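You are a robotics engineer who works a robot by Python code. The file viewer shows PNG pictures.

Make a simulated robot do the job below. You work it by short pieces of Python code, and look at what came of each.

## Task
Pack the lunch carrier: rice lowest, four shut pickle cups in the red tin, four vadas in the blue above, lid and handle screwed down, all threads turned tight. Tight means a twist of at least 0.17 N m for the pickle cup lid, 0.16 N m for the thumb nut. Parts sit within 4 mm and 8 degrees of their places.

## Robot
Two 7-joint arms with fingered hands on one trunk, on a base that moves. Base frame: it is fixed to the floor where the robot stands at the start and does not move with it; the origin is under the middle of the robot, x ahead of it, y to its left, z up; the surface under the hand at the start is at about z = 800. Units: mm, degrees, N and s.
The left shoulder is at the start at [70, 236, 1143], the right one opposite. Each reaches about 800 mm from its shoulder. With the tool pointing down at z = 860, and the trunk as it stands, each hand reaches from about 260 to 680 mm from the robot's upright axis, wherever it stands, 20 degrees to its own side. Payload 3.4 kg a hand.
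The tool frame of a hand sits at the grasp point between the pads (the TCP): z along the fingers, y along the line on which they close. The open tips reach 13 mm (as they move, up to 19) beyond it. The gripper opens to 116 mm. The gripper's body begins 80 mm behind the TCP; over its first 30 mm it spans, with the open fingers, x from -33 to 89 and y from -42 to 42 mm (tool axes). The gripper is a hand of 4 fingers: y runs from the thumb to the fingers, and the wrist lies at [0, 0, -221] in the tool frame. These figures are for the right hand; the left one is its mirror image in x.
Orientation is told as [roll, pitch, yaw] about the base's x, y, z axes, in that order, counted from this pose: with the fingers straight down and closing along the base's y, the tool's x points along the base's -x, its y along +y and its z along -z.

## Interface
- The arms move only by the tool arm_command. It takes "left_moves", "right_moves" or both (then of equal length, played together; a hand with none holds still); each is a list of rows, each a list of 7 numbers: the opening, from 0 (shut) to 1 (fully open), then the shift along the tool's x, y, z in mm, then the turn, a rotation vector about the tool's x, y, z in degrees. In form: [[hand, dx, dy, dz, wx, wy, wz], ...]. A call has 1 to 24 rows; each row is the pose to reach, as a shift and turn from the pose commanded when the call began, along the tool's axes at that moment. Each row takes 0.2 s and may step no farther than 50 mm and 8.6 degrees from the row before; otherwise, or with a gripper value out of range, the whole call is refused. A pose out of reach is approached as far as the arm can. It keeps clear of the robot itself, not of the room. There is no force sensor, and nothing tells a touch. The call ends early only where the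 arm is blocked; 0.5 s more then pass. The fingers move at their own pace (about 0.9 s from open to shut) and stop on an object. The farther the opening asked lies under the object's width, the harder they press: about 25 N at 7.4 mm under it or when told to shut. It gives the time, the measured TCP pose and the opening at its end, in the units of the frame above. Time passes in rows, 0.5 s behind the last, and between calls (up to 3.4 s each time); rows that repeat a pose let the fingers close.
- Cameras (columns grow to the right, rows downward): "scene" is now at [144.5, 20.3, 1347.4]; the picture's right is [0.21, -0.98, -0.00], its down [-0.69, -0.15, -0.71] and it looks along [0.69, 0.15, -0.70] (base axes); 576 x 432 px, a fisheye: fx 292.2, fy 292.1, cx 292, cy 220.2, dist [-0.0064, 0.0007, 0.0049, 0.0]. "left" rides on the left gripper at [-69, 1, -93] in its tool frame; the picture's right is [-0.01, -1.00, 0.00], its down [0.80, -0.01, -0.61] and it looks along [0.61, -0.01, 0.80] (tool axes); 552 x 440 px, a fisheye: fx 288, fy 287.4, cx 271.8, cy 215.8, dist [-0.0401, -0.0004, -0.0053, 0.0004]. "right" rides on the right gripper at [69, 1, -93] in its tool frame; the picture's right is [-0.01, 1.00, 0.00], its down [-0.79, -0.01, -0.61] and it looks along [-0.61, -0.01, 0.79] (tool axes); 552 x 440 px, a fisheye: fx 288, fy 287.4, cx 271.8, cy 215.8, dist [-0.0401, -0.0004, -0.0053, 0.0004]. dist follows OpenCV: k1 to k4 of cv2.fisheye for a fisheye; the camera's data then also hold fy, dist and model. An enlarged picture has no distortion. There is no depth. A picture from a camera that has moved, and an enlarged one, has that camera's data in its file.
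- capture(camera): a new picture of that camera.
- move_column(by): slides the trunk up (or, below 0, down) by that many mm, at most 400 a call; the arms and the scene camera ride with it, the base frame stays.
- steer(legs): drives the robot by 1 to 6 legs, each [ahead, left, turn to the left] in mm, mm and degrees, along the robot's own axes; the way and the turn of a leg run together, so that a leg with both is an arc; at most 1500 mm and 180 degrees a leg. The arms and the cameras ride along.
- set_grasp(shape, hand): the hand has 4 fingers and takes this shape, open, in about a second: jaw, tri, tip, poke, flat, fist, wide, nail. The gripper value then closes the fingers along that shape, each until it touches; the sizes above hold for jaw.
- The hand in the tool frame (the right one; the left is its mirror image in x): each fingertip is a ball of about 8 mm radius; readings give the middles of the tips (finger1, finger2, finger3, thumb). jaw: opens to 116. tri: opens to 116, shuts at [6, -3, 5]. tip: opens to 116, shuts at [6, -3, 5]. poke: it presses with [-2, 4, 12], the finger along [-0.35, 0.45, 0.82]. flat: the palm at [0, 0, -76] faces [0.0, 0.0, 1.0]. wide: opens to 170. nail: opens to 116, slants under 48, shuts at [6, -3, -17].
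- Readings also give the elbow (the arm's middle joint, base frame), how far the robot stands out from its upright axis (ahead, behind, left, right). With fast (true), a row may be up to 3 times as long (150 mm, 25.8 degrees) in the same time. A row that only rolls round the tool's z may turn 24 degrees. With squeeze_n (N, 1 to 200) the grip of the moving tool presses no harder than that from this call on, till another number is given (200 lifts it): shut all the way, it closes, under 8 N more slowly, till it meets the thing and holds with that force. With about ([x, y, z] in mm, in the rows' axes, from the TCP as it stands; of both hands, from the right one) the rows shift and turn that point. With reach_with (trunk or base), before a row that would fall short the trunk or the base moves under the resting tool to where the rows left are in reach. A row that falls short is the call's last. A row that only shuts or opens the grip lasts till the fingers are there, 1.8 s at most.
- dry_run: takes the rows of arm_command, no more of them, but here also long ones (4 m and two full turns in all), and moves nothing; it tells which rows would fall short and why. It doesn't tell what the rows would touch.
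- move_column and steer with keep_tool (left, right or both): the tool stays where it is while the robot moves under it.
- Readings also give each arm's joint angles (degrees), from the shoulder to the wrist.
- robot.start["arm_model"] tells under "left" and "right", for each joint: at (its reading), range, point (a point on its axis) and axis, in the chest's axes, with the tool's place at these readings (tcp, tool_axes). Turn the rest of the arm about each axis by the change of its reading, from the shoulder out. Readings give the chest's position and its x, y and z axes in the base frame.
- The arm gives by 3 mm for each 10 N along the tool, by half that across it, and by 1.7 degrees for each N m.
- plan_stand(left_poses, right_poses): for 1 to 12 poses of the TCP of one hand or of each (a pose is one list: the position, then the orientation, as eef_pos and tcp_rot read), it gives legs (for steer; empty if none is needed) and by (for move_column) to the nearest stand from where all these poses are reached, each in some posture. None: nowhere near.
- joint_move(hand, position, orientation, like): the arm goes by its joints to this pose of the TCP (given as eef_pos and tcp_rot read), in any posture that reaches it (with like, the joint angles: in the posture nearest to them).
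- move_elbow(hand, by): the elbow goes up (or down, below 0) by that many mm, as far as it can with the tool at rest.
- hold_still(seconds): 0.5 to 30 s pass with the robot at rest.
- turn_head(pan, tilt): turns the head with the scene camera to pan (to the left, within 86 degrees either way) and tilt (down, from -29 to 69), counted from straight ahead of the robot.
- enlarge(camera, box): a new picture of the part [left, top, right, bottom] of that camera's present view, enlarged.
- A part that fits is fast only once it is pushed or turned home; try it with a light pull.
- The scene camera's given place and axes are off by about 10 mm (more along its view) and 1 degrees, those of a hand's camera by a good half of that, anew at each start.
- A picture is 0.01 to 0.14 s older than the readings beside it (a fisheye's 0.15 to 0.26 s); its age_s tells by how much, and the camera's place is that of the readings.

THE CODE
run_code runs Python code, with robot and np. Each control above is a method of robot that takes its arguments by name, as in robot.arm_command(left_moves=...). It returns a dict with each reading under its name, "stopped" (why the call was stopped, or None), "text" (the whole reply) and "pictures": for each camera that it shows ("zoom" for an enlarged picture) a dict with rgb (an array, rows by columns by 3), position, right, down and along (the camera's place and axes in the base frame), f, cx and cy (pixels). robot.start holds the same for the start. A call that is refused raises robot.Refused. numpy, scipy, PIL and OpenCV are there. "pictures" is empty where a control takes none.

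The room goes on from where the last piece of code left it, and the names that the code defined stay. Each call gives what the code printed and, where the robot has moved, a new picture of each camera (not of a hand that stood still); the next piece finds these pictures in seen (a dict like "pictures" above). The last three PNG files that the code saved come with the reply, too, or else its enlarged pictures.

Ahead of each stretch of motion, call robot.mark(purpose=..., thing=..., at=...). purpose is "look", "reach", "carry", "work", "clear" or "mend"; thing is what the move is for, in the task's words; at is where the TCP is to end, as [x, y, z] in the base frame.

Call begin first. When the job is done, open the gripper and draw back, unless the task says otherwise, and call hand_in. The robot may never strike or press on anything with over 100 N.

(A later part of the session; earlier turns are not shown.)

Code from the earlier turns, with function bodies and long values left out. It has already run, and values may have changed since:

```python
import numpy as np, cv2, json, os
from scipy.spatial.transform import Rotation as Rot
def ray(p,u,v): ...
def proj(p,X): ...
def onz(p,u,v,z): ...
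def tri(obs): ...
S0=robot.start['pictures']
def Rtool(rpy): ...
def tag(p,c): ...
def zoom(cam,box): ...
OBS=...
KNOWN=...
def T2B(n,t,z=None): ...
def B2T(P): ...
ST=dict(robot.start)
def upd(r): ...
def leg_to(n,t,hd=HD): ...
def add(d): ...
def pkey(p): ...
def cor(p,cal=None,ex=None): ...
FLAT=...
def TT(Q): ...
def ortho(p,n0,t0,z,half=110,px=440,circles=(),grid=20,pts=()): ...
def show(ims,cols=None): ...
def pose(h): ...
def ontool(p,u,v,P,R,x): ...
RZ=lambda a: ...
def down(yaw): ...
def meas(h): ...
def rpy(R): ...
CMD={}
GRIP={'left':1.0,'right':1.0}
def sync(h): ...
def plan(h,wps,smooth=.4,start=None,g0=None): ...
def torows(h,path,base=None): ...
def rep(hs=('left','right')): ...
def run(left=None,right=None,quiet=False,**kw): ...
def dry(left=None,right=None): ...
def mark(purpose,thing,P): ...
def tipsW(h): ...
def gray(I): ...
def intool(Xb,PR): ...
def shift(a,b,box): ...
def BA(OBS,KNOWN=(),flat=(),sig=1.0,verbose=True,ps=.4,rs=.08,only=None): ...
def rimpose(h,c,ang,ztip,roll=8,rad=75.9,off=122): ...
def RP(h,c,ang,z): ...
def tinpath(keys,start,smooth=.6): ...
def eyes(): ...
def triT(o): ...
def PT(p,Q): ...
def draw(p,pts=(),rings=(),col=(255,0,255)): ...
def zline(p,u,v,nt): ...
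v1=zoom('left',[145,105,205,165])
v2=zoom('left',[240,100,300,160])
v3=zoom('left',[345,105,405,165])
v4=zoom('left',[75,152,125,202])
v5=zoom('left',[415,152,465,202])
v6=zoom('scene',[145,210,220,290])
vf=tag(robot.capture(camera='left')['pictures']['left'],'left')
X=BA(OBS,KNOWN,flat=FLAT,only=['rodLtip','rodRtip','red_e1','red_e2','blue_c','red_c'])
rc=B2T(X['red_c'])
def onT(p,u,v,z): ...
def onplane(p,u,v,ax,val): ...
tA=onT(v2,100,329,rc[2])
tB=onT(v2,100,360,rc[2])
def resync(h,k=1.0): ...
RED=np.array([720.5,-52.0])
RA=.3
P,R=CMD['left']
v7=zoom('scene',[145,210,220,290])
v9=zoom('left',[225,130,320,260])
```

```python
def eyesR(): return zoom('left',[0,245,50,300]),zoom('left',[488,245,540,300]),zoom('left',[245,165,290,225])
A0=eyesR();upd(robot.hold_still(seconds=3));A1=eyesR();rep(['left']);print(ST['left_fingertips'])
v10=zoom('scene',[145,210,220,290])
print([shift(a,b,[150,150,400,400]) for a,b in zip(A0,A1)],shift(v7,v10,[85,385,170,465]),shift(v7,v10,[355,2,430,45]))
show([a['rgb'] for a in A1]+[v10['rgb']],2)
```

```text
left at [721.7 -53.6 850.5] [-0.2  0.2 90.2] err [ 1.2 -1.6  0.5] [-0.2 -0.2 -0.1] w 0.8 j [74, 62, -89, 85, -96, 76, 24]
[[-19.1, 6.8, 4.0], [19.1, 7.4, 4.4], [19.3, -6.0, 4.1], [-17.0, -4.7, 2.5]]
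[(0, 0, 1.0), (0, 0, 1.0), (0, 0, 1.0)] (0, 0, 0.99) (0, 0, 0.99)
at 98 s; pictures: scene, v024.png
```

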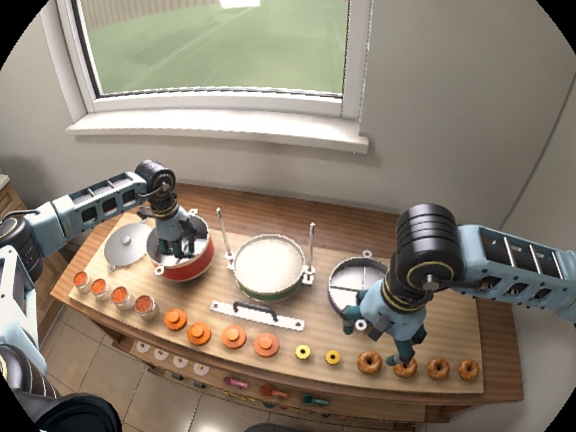

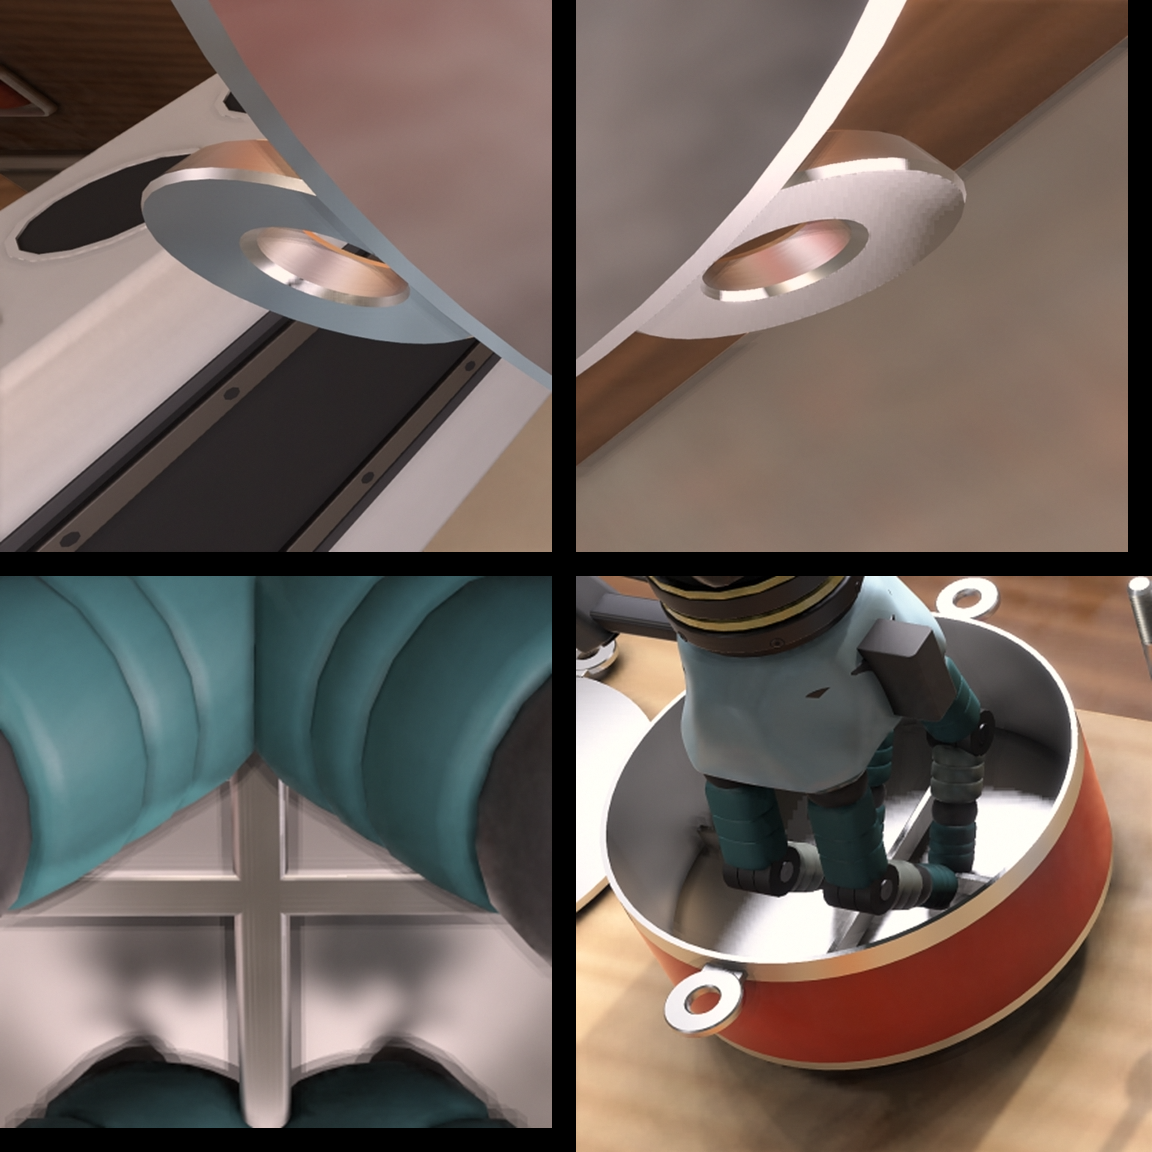

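```python
ea,_=triT([(A1[0],326,267),(v10,129,425)]);eb,_2=triT([(A1[1],209,260),(v10,392,22)]);print(ea,_,eb,_2)
P,R=meas('left');EA=R.T@(ea-P);EB=R.T@(eb-P);print(EA.round(1),EB.round(1))
RODL,RODR=B2T(X['rodLtip']),B2T(X['rodRtip']);C=((RODL+RODR)/2)[:2];CA=np.degrees(np.arctan2(*(RODL-RODR)[[1,0]]));print(C,CA)
def fitpose(h,EA,EB,A,B,R0):
    """least turn from R0 that lays the tool points EA->EB along A->B; middles coincide"""
    a=R0@(EB-EA);b=B-A;ax=np.cross(a,b);ang=np.arctan2(np.linalg.norm(ax),a@b)
    R=Rot.from_rotvec(ax/max(np.linalg.norm(ax),1e-9)*ang).as_matrix()@R0
    return (A+B)/2-R@(EA+EB)/2,R
Pt,Rt=fitpose('left',EA,EB,RODL+[0,0,13],RODR+[0,0,13],down(0));print(Pt.round(1),rpy(Rt).round(1))
resync('left',.7)
pl=plan('left',[([722,-50,930],down(80),0,110),([724,-58,1044],down(50),0,110,30),([Pt[0],Pt[1]+25,1044],Rt,0,130,30),([Pt[0],Pt[1],1036],Rt,0,80),(Pt,Rt,0,70)],smooth=.6)
dry(left=pl)
mark('carry','red tin',Pt)
run(left=pl);upd(robot.hold_still(seconds=.5));rep(['left'])
u1=zoom('scene',[200,190,245,235]);u2=zoom('scene',[292,200,337,245]);A2=eyesR()
show([u1['rgb'],u2['rgb'],A2[0]['rgb'],A2[1]['rgb']],2)
```

```text
[626.5 -52.6 892.1] [0.2 0.2] [812.7 -50.  892.8] [0.4 0.4]
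[ -1.2  95.  -41.9] [ -3.1 -91.2 -42. ]
[ 731.91895649 -270.96448193] 90.25763412251233
[ 729.8 -272.9  974.7] [-0.  -0.  -0.3]
27 rows; every row is in reach
left fingertips at the last pose, as now bent (base frame): [[795.0, 9.0, 971.0], [759.0, -4.0, 972.0], [763.0, -17.0, 972.0], [798.0, -3.0, 972.0]]
left at [ 730.3 -272.8  974.8] [ 0.   0.2 -0.2] err [0.6 0.1 0.1] [0.02 0.2  0.14] w 0.8 j [87, 38, -85, 91, -92, 94, -37]
left at [ 730.2 -272.7  974.7] [ 0.   0.1 -0.3] err [ 0.5  0.2 -0. ] [0.02 0.1  0.04] w 0.8 j [87, 38, -85, 91, -92, 94, -37]
at 105 s; pictures: scene, left, v025.png
```

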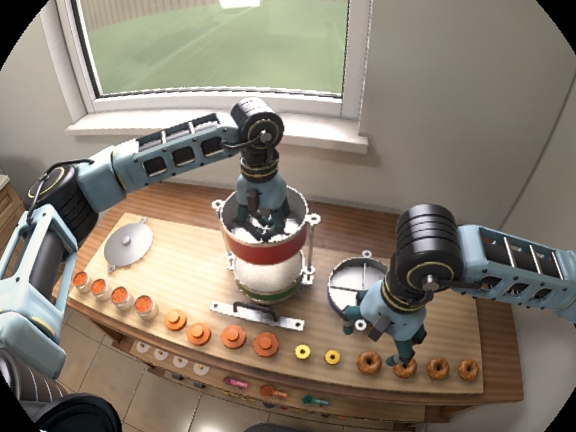

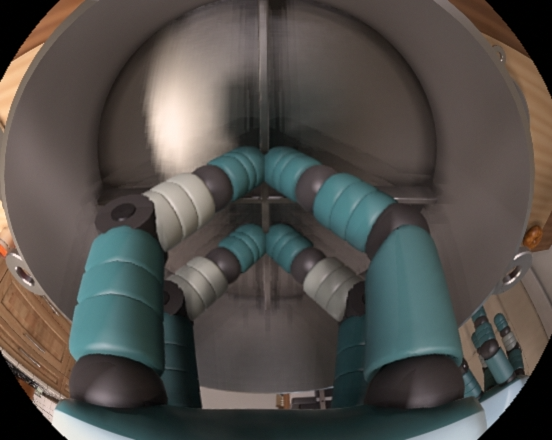

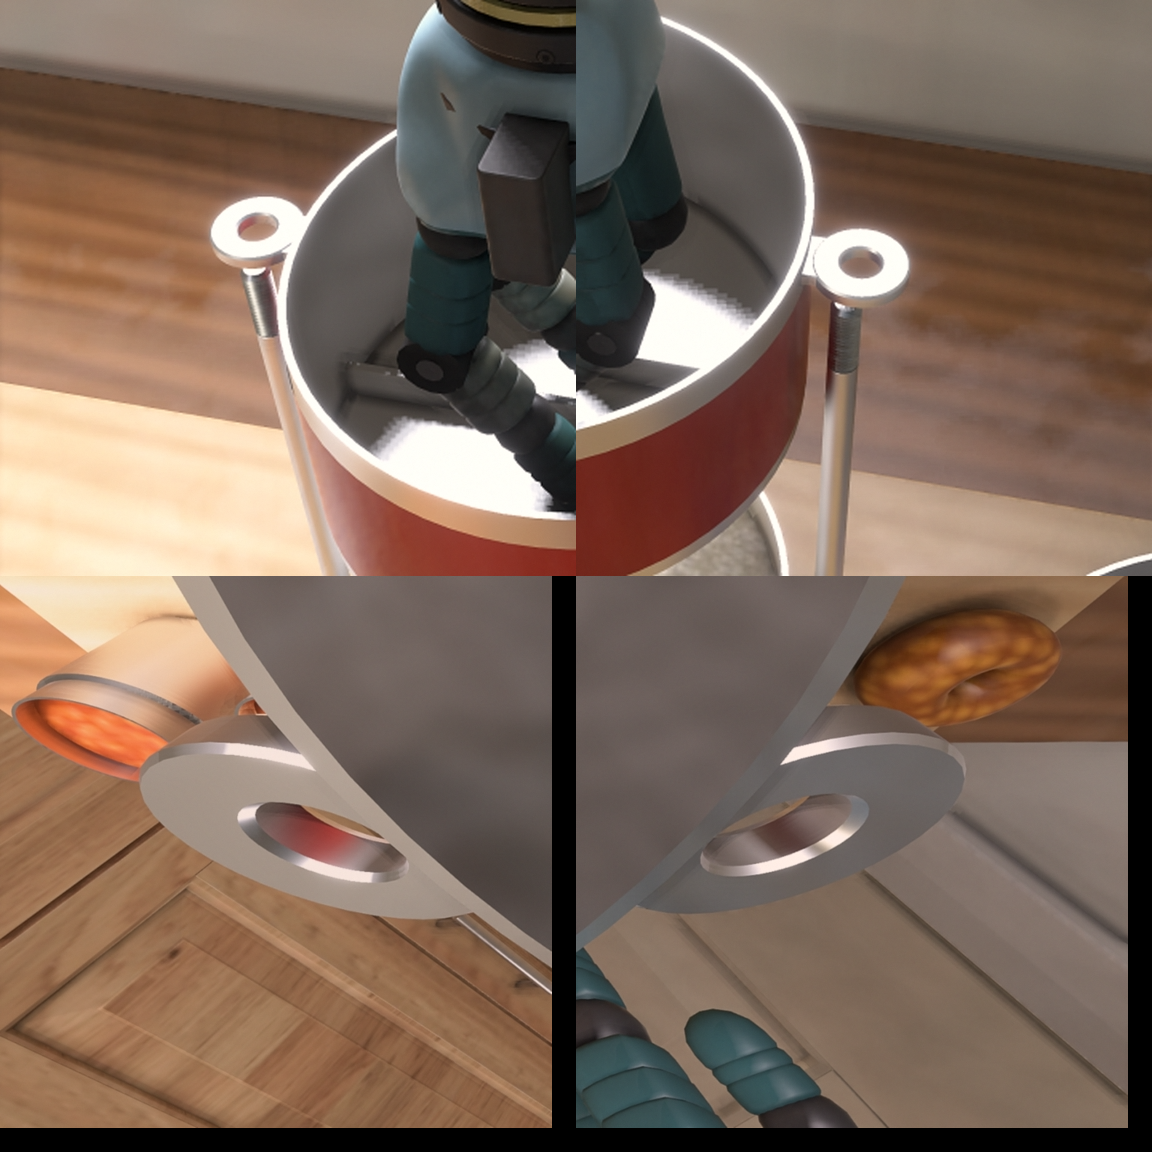

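```python
a,_=triT([(u1,258,226),(A2[0],323,266)]);b,_2=triT([(u2,285,261),(A2[1],208,259)]);print(a,_,b,_2)
print('eyes on z',onT(u1,258,226,1016.8),onT(u2,285,261,1016.8))
print('rod thread foot',onT(u1,268,331,979.5),onT(u2,268,366,979.5),'tips',onT(u1,254,268,1003.7),onT(u2,270,304,1003.7))
print(RODL,RODR)
rg=[(RODL,4),(RODR,4),(RODL-[0,0,24],4),(RODR-[0,0,24],4)]
u1b=zoom('scene',[212,205,230,223]);u2b=zoom('scene',[304,214,322,232])
show([draw(p,rings=rg) for p in(u1b,u2b)])
```

```text
[ 732.9 -180.8 1017.3] [0.2 0.2] [ 733.5 -365.6 1017.4] [0.7 0.7]
eyes on z [ 733.6 -180.2 1016.8] [ 734.7 -365.9 1016.8]
rod thread foot [ 731.7 -176.3  979.5] [ 733.3 -363.7  979.5] tips [ 731.1 -177.5 1003.7] [ 732.1 -363.3 1003.7]
[ 731.50098382 -178.01131114 1003.61882681] [ 732.33692916 -363.91765272 1003.73433592]
at 105 s; pictures: v026.png
```

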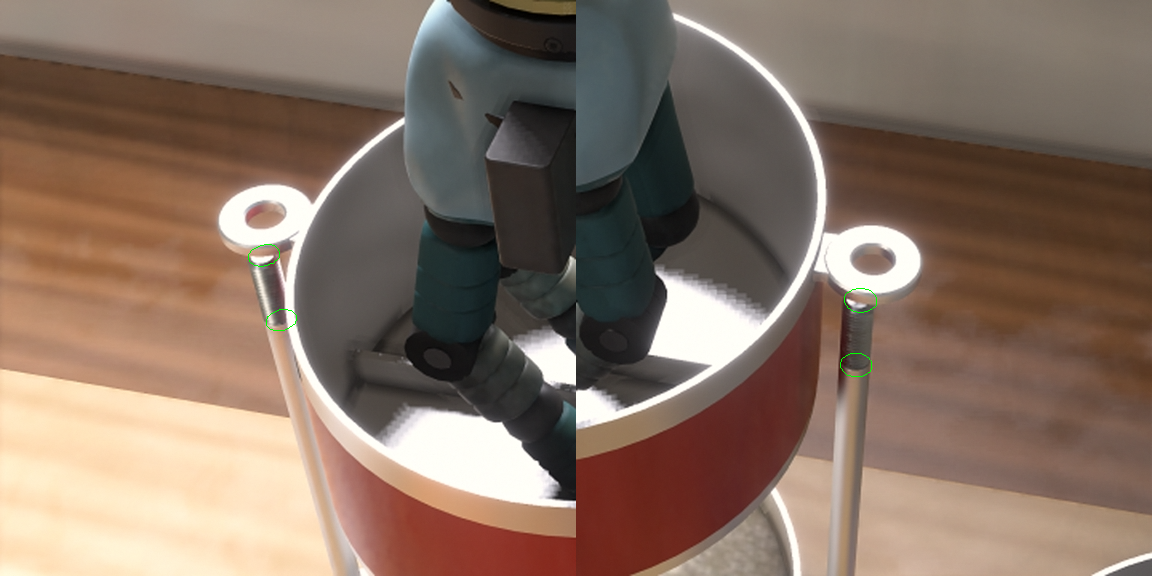

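```python
P,R=CMD['left'];P2=P+[-1.7,2.7,0]
mark('carry','red tin',P2-[0,0,13])
run(left=plan('left',[(P2-[0,0,4],None,0,15),(P2-[0,0,12.5],None,0,15)],smooth=.3));upd(robot.hold_still(seconds=.5))
u1b=zoom('scene',[212,205,230,223]);u2b=zoom('scene',[304,214,322,232]);A2=eyesR()
show([u1b['rgb'],u2b['rgb'],A2[0]['rgb'],A2[1]['rgb']],2)
```

```text
left at [ 728.5 -270.   961.8] [ 0.   0.1 -0.3] err [ 0.4  0.1 -0.4] [0.02 0.1  0.04] w 0.8 j [86, 38, -85, 92, -93, 92, -37]
at 108 s; pictures: scene, left, v027.png
```

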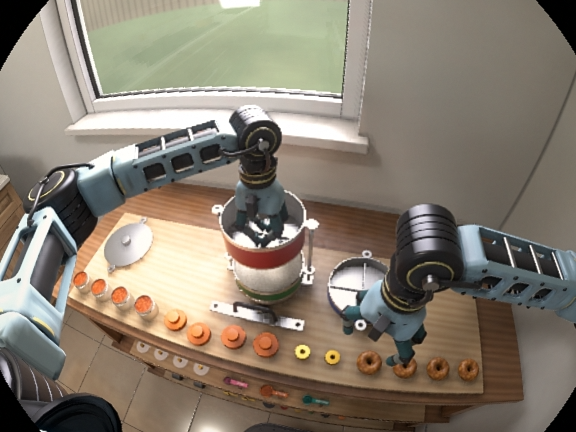

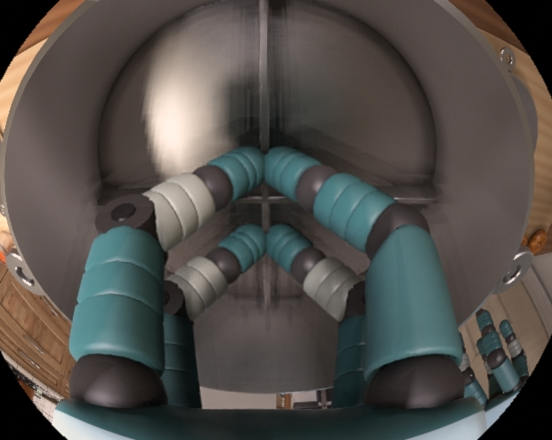

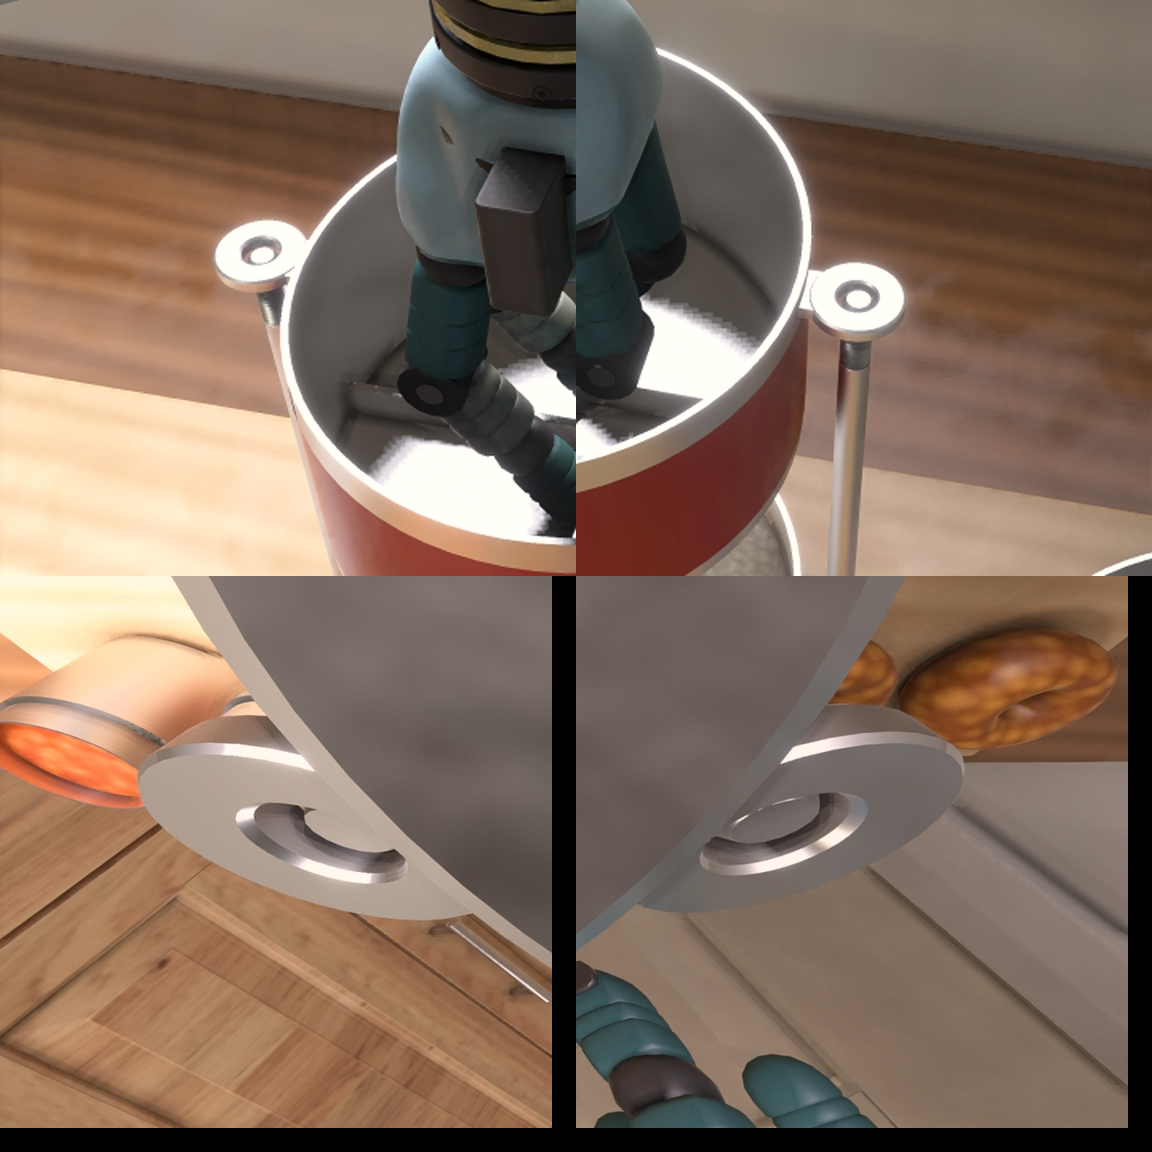

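```python
P,R=CMD['left'];P3=P+[-.3,0,0]
mark('carry','red tin',[P3[0],P3[1],880])
run(left=plan('left',[([P[0],P[1],950],None,0,40),([P3[0],P3[1],895],None,0,75),([P3[0],P3[1],878],None,0,20)],smooth=.4));upd(robot.hold_still(seconds=.5));rep(['left'])
u6=zoom('scene',[215,215,325,320])
```

```text
left at [ 727.5 -270.9  880.4] [ 0.   0.1 -0.3] err [-0.2 -0.7  2.4] [0.02 0.1  0.04] w 0.8 j [78, 37, -89, 89, -100, 84, -38]
left at [ 727.5 -270.6  880.3] [ 0.   0.1 -0.3] err [-0.3 -0.5  2.3] [0.02 0.1  0.04] w 0.8 j [78, 37, -89, 89, -100, 84, -38]
at 111 s; pictures: scene, left, 223_zoom.png
```

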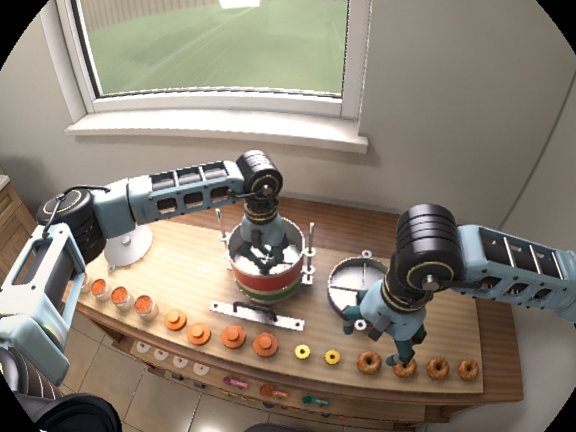

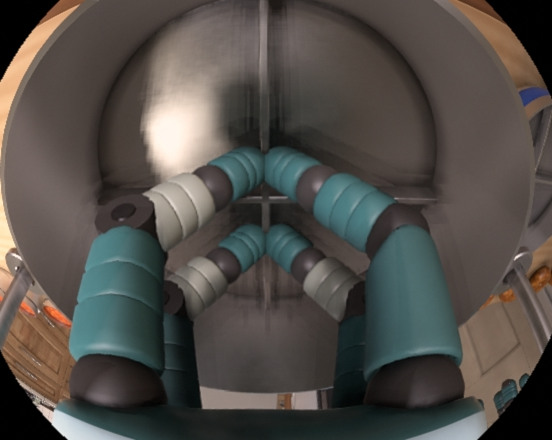

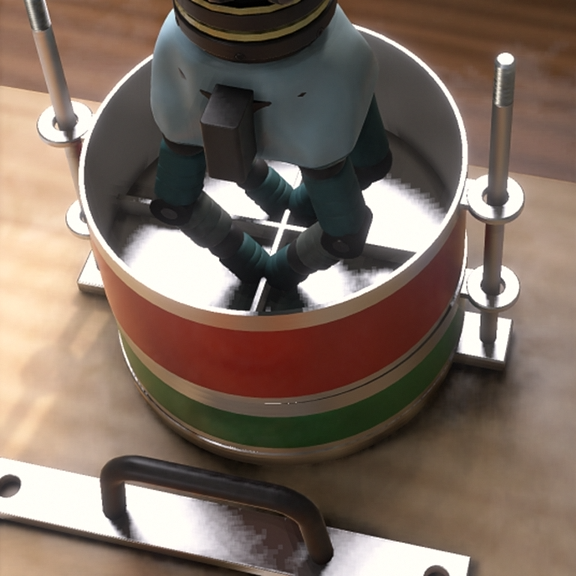

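```python
upd(robot.set_grasp(shape='tri',hand='right'));GRIP['right']=1.0
print(ST['right_fingertips'],ST['right_width'])
P,R=CMD['left']
mark('clear','red tin',[P[0]-40,P[1],965])
pl=plan('left',[(P+[0,0,3],None,0,30),(None,None,.14,50,41,.4),(P+[0,0,72],None,.14,130),([P[0]-60,P[1],975],None,.3,130)],smooth=.3)
pr=plan('right',[([560,-500,950],down(205),.33,100)])
run(left=pl,right=pr);upd(robot.hold_still(seconds=.5))
print(ST['right_fingertips'],ST['right_width'])
t1=zoom('scene',[325,265,455,395])
```

```text
[[19.3, 64.9, 4.4], [-19.2, 66.0, 4.7], [-18.8, -66.5, 5.8], [18.0, -65.8, 5.1]] 115.6
left at [ 666.9 -270.5  975.1] [ 0.   0.  -0.3] err [-0.8 -0.3  0.1] [0.02 0.   0.04] w 36.5 j [86, 46, -85, 109, -92, 93, -28]
right at [ 559.8 -499.1  951.3] [  -0.2    0.  -155. ] err [-0.2  0.9  1.3] [0.18 0.08 0.  ] w 37.1 j [81, 36, -85, 126, -97, 94, -25]
[[18.5, 26.5, 4.4], [-18.5, 26.6, 5.6], [-18.6, -26.0, 5.1], [18.0, -26.7, 4.4]] 37.7
at 115 s; pictures: scene, right, left, 228_zoom.png
```

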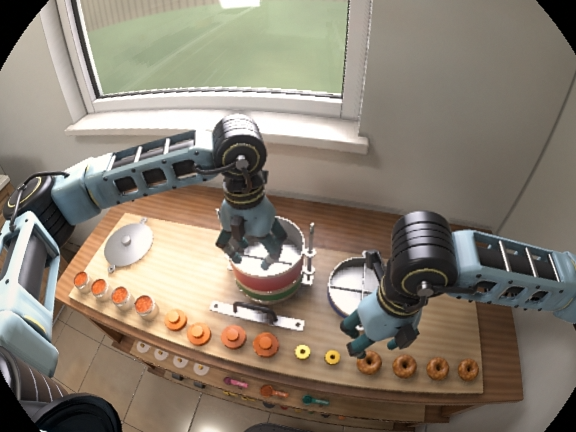

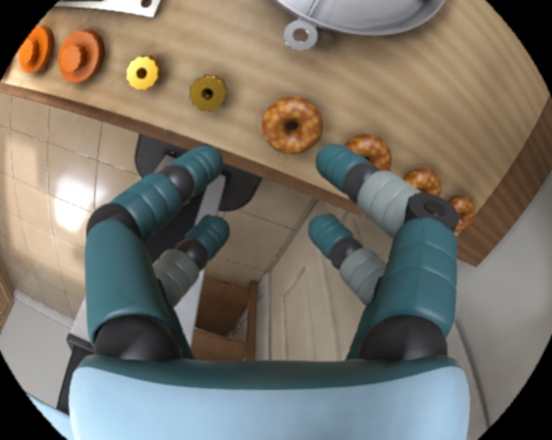

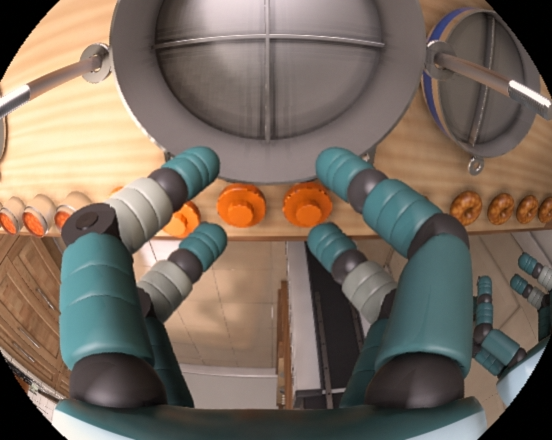

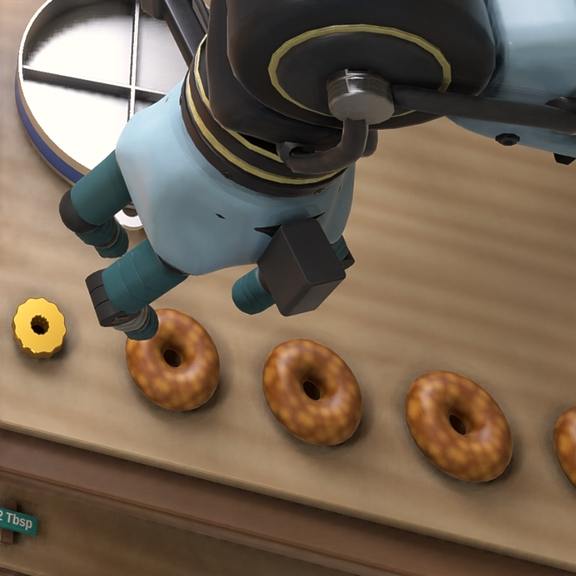

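```python
p0=cor(S0['scene'])
print('cabinet foot',B2T(onz(p0,78,336,0)).round(0),B2T(onz(p0,62,392,0)).round(0),'bin',B2T(onz(p0,160,335,0)).round(0))
upd(robot.set_grasp(shape='jaw',hand='right'));GRIP['right']=1.0
L=leg_to(222,40);print(L)
mark('reach','pickle cup lid',[560,-30,950])
def ride(before):
    x0,y0,h0=before;x1,y1,h1=ST['robot x, y, heading'];a=B2T(np.array([x0,y0,0.]));b=B2T(np.array([x1,y1,0.]));Q=RZ(h1-h0)
    for h in CMD: CMD[h]=(b+Q@(CMD[h][0]-a),Q@CMD[h][1])
b4_=ST['robot x, y, heading']
r=upd(robot.steer(legs=[L]));upd(robot.hold_still(seconds=.5));ride(b4_)
print(B2T(np.array(ST['robot x, y, heading'])),ST['stands out']);rep()
```

```text
cabinet foot [ 697. 1114.    0.] [ 355. 1159.    0.] bin [718. 574.   0.]
[1.337307781706687, 469.6438038628763, -0.3000000000000007]
[217.20131795  35.16358171  20.3       ] [544.0, 263.0, 477.0, 436.0]
left at [668.  193.3 975. ] [ 0.1  0.2 -0.3] err [4.4 0.3 0. ] [0.12 0.2  0.24] w 36.5 j [86, 46, -85, 109, -92, 93, -28]
right at [558.2 -36.9 950.6] [  -0.2    0.  -155.1] err [ 3.1 -0.5  0.6] [0.18 0.08 0.1 ] w 116.1 j [81, 36, -85, 126, -96, 94, -25]
at 119 s; pictures: scene, right, left
```

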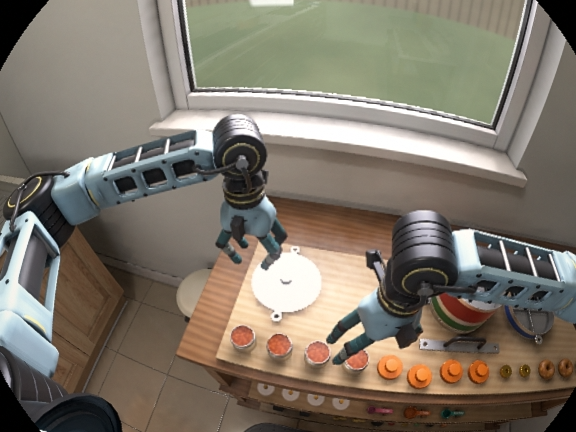

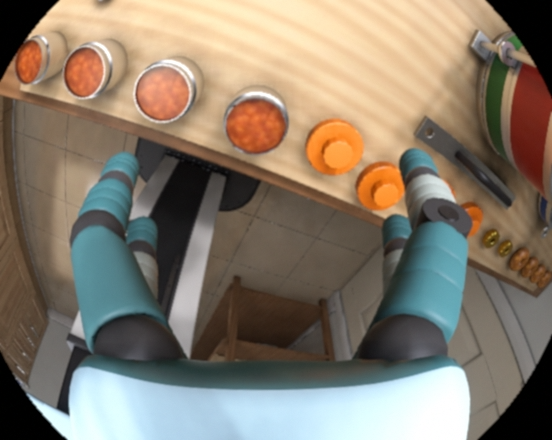

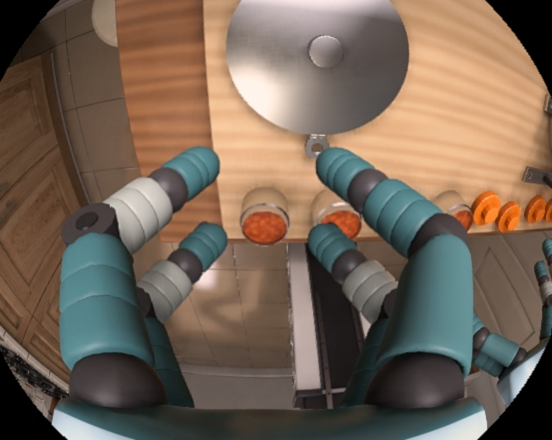

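```python
resync('left');resync('right')
y1=zoom('right',[215,80,375,190]);y2=zoom('right',[50,25,210,135]);y3=zoom('scene',[225,315,345,375]);y4=zoom('scene',[340,335,500,400]);y5=zoom('left',[230,170,300,255]);y6=zoom('left',[285,20,365,170])
show([v['rgb'] for v in(y1,y2,y3,y4,y5,y6)],3)
```

```text
at 119 s; pictures: v028.png
```

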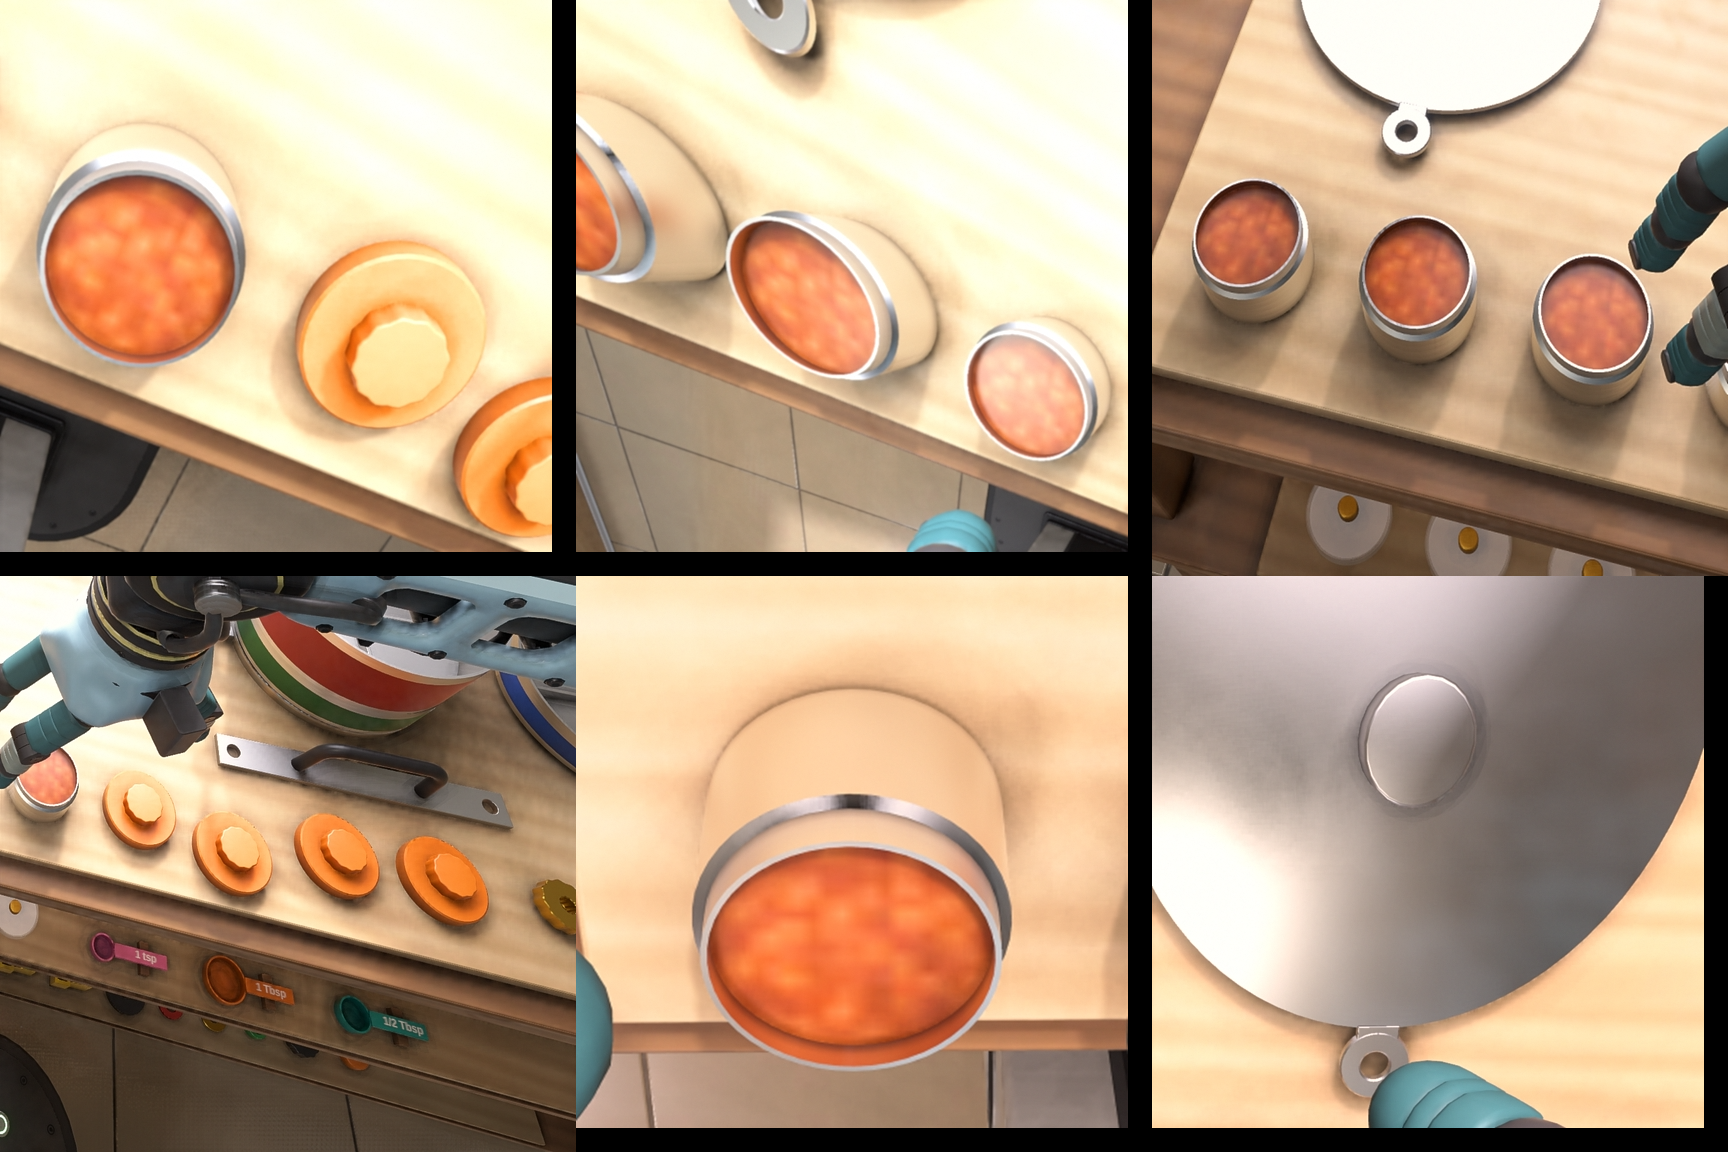

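```python
new=dict(cup4=[(y1,140,268)],lid1=[(y1,401,362),(y4,144,802-576)],cup3=[(y2,1028-576,397),(y3,1595-1152,313)],cup2=[(y2,805-576,298),(y3,1417-1152,273)],cup1=[(y3,1248-1152,233),(y5,851-576,956-576)],
 lid2=[(y4,238,847-576)],lid3=[(y4,346,848-576)],lid4=[(y4,455,874-576)],handleL=[(y4,233,750-576)],handleR=[(y4,490,806-576)],lid_e1=[(y3,1406-1152,131),(y6,1375-1152,1066-576)],lid_knob=[(y6,1422-1152,739-576)])
for n,o in new.items(): print(n,[(p['cam'],(B2T(onz(cor(p),u,v,X[n][2]))-B2T(X[n]))[:2].round(1).tolist()) for p,u,v in o])
add(new)
X=BA(OBS,KNOWN,flat=FLAT,only=['cup1','cup2','cup3','cup4','lid1','lid2','lid3','lid4','lid_e1','lid_e2','lid_knob','rodLtip','rodRtip','handleL','handleR','boardFL'])
c1_=B2T(X['cup1']);l1=B2T(X['lid1'])
y7=zoom('right',[300,110,370,185]);y8=zoom('scene',[375,350,435,395])
show([draw(y5,rings=[(c1_,22.8),([*c1_[:2],841],25),([*c1_[:2],809],25)]),draw(y7,rings=[(l1,13),([*l1[:2],821],13),([*l1[:2],821],25.3),([*l1[:2],809],25.3)]),draw(y8,rings=[(l1,13),([*l1[:2],821],13),([*l1[:2],821],25.3),([*l1[:2],809],25.3)])])
```

```text
cup4 [('right', [-0.4, -0.7])]
lid1 [('right', [-2.7, -1.0]), ('scene', [-1.3, -0.5])]
cup3 [('right', [-2.1, 0.4]), ('scene', [-1.7, 0.2])]
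cup2 [('right', [-1.4, 0.7]), ('scene', [-1.8, -0.4])]
cup1 [('scene', [-0.9, -0.3]), ('left', [-0.8, -0.8])]
lid2 [('scene', [-1.5, 0.5])]
lid3 [('scene', [-0.3, -0.9])]
lid4 [('scene', [-0.8, -1.7])]
handleL [('scene', [-0.6, -0.4])]
handleR [('scene', [-1.1, -1.5])]
lid_e1 [('scene', [-0.9, 0.2]), ('left', [-2.8, -1.3])]
lid_knob [('left', [-1.3, -3.6])]
scene [ 3.2  -1.49 10.37 -1.39 -0.5  -0.15]
left [ 1.15 -1.62  5.94 -0.26  0.23  0.27]
right [-0.7   1.95 -5.11  0.08  0.63  0.24]
('left', np.float64(650.5), np.float64(124.5), np.float64(1145.1)) [ 0.76  0.21  1.22 -0.16  0.16  0.05]
('left', np.float64(667.5), np.float64(264.3), np.float64(998.9)) [-0.27 -0.01 -0.43  0.01 -0.03  0.01]
('left', np.float64(710.4), np.float64(-11.9), np.float64(1194.4)) [ 0.34 -0.36 -0.09  0.11  0.08  0.02]
('left', np.float64(867.1), np.float64(-283.4), np.float64(974.8)) [-0.37  0.52 -0.13 -0.06 -0.05  0.01]
('left', np.float64(895.7), np.float64(36.7), np.float64(1100.5)) [ 0.17 -0.55  0.11  0.06  0.02 -0.01]
('right', np.float64(585.6), np.float64(206.4), np.float64(1045.0)) [ 0.08 -0.47  0.09  0.06  0.04 -0.02]
('right', np.float64(789.3), np.float64(-135.4), np.float64(1195.0)) [ 0.2   0.3  -0.74  0.02 -0.04  0.  ]
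('right', np.float64(882.0), np.float64(-456.2), np.float64(981.3)) [ 1.95 -0.39 -2.09 -0.09  0.1  -0.1 ]
('right', np.float64(912.4), np.float64(-461.8), np.float64(1000.9)) [-0.3  -0.11  1.35 -0.01 -0.03 -0.03]
('scene', np.float64(421.0), np.float64(-120.6), np.float64(1347.3)) [-0.18  0.06 -0.44 -0.05 -0.03  0.02]
handleL [ 615.8 -178.8  816.8] [0.3, 0.6, 0.3, 0.2, 1.2, 1.0, 0.8, 0.2, 0.8, 0.6]
handleR [ 617.  -364.7  816.8] [0.6, 0.5, 0.6, 0.4, 0.9, 0.9, 0.1, 1.1, 0.1, 1.2, 0.3, 0.2, 1.1]
rodRtip [ 732.3 -363.9 1003.6] [1.9, 1.0, 0.1, 1.1, 0.5, 0.3, 0.9, 0.2]
lid1 [ 555.4 -102.3  833.3] [0.6, 1.2, 1.3, 1.0, 0.3, 4.1, 1.5, 0.4]
lid2 [ 540.8 -167.7  833.4] [0.7, 1.4, 0.3, 0.8, 1.9, 0.7, 1.6, 1.3]
lid3 [ 556.3 -242.   833.4] [0.4, 0.1, 0.7, 1.0, 1.4, 1.3, 0.9]
lid4 [ 556.8 -312.1  833.2] [1.3, 1.6, 1.0, 0.6, 1.6, 1.0, 1.1, 1.1]
lid_e1 [625.6 148.  818.8] [1.1, 1.9, 1.6, 1.5, 1.4, 1.6, 1.6]
cup1 [553.2 197.7 849.6] [0.3, 1.0, 0.6, 0.9, 0.1, 1.0]
cup2 [554.  123.1 849.5] [1.7, 1.9, 1.0, 0.7, 1.3, 0.5, 1.6]
cup3 [554.5  47.4 849.6] [1.0, 3.2, 1.4, 0.5, 1.1, 0.8, 0.8]
boardFL [504.3 246.4 809.2] [0.9, 2.0, 4.3, 0.6]
rodLtip [ 731.3 -178.  1003.6] [0.9, 0.3, 0.1, 1.9, 0.7, 1.0]
lid_e2 [809.4 147.2 818.9] [0.7, 1.1]
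lid_knob [718.8 147.6 832.7] [0.1, 1.1, 0.2]
cup4 [554.8 -27.1 849.8] [0.9, 2.5, 6.6, 0.8]
at 119 s; pictures: v029.png
```

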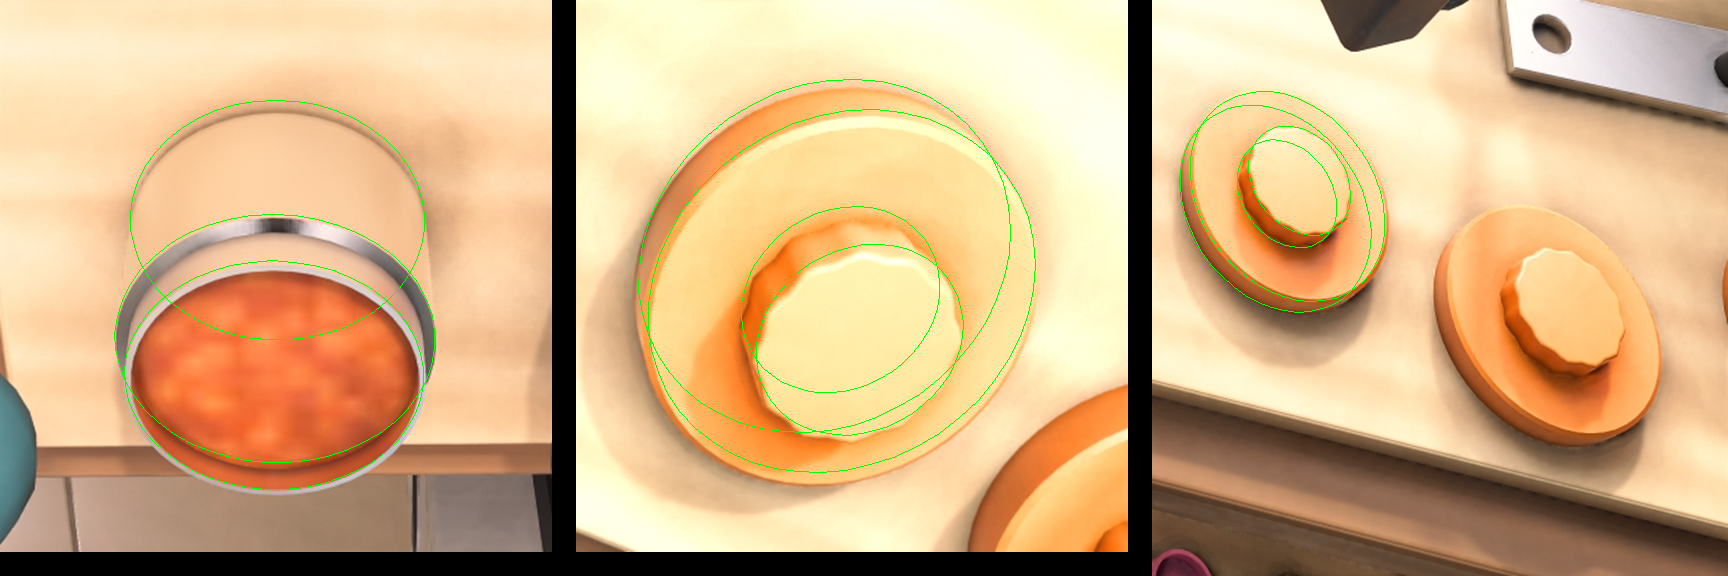

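```python
RX=lambda a:Rot.from_euler('x',a,degrees=True).as_matrix()
RS=RX(-105)@down(-90)
STN=np.array([725.,-35.]);ZC=975.
def leftat(c,z,back=0): return np.array([*c,z])-RS@np.array([-19,0,4.5+back])
PARK=np.array([725,160,985.])
CUP=[B2T(X['cup%d'%i])[:2] for i in(1,2,3,4)];LID=[B2T(X['lid%d'%i])[:2] for i in(1,2,3,4)]
def seq(*items):
    return [(np.array(p,float),R,g) for p,R,g in items]
pr=seq(([*LID[0],860],down(275),.46),([*LID[0],826],down(275),.46),([*LID[0],900],down(290),.3),([*CUP[0],900],down(330),.3),([*CUP[0],860],down(330),.3),([*CUP[0],858],down(220),.3),([*CUP[0],858],down(110),.3),([*CUP[0],858],down(20),.3),
  ([*CUP[0],900],down(60),.3),([*STN,ZC+43],down(100),.3),([*STN,ZC+43],down(100),.3),([*STN,ZC+43],down(20),.3),([*STN,ZC+55],down(45),.3),([*STN,ZC+55],down(45),.3),([700,-150,1080],down(45),.3),([712,-290,1080],down(45),.3),([712,-290,920],down(45),.3))
L0=(PARK,RS,.7);L1=(leftat(STN,ZC+13),RS,.4)
pl=seq(*([L0]*10+[L1]*3+[L0]*4))
r=dry(left=pl,right=pr)
```

```text
17 rows; left hand would fall short: row 3, 4, 5, 6, 7, 8, 9, 10, 11, 12, 13, 14, 15, 16, 17 (row 3: joint 7 at its end (1 is at the shoulder); short by 3.0 mm and 2.0 degrees; another posture of the arm reaches the last pose; with reach_with the robot looks for a place from which the rows are in reach)
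right hand would fall short: row 4, 5, 6, 8, 9, 12, 13 (row 4: the arm would meet the other arm; short by 8.0 mm and 1.0 degrees; another posture of the arm reaches the last pose; with reach_with the robot looks for a place from which the rows are in reach)
left fingertips at the last pose, as now bent (base frame): [[649.0, 410.0, 1005.0], [652.0, 402.0, 968.0], [603.0, 384.0, 968.0], [600.0, 393.0, 1004.0]]
right fingertips at the last pose, as now bent (base frame): [[701.0, -14.0, 915.0], [717.0, 21.0, 915.0], [837.0, -34.0, 915.0], [822.0, -68.0, 915.0]]
at 119 s; pictures: scene
```

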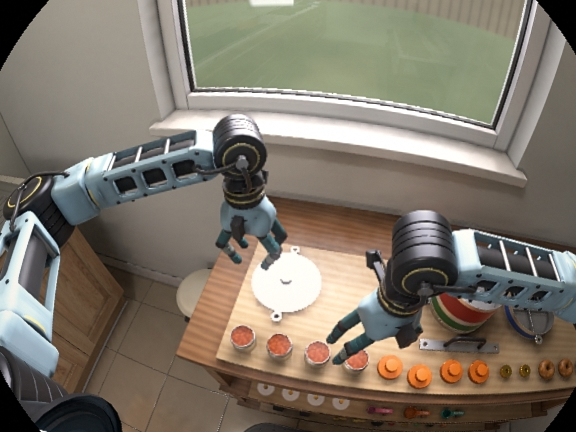

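```python
def dr(pl,pr,tag=''):
    a={}
    if pl: a['left_moves']=torows('left',pl)
    if pr: a['right_moves']=torows('right',pr)
    t=robot.dry_run(**a)['text'];print(tag,' | '.join(l for l in t.split('\n') if 'fingertips' not in l).replace('; with reach_with the robot looks for a place from which the rows are in reach',''))
RS=RX(-105)@down(90)
def leftat(c,z,back=0): return np.array([*c,z])-RS@np.array([19,0,4.5+back])
ZC=990.
for park in ([725,160,1000],[725,230,1000],[700,300,1000]):
    L0=(park,RS,.7)
    for y0 in(330,320):
        pr=seq(([*LID[0],860],down(275),.46),([*LID[0],826],down(275),.46),([*LID[0],900],down(290),.3),([*CUP[0],900],down(y0),.3),*[([*CUP[0],858],down(y),.3) for y in range(y0,-1,-45)])
        dr(seq(*[L0]*len(pr)),pr,(park,y0))
L1=(leftat(STN,ZC+13),RS,.4)
pr=seq(([650,-50,1040],down(160),.3),*[([*STN,ZC+43],down(y),.3) for y in (120,120,90,60,30,0,-20)])
dr(seq(L0,L0,*[L1]*6),pr,'station')
```

```text
([725, 160, 1000], 330) right hand would fall short: row 12 (row 12: joint 7 at its end (1 is at the shoulder); short by 3.0 mm and 18.0 degrees; another posture of the arm reaches the last pose)
([725, 160, 1000], 320) right hand would fall short: row 12 (row 12: joint 7 at its end (1 is at the shoulder); short by 1.0 mm and 9.0 degrees; another posture of the arm reaches the last pose)
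([725, 230, 1000], 330) right hand would fall short: row 12 (row 12: joint 7 at its end (1 is at the shoulder); short by 3.0 mm and 18.0 degrees; another posture of the arm reaches the last pose)
([725, 230, 1000], 320) right hand would fall short: row 12 (row 12: joint 7 at its end (1 is at the shoulder); short by 1.0 mm and 9.0 degrees; another posture of the arm reaches the last pose)
([700, 300, 1000], 330) right hand would fall short: row 12 (row 12: joint 7 at its end (1 is at the shoulder); short by 3.0 mm and 18.0 degrees; another posture of the arm reaches the last pose)
([700, 300, 1000], 320) right hand would fall short: row 12 (row 12: joint 7 at its end (1 is at the shoulder); short by 1.0 mm and 9.0 degrees; another posture of the arm reaches the last pose)
station right hand would fall short: row 7, 8 (row 7: joint 7 at its end (1 is at the shoulder); short by 2.0 mm and 37.0 degrees; another posture of the arm reaches the last pose)
at 119 s; pictures: scene
```

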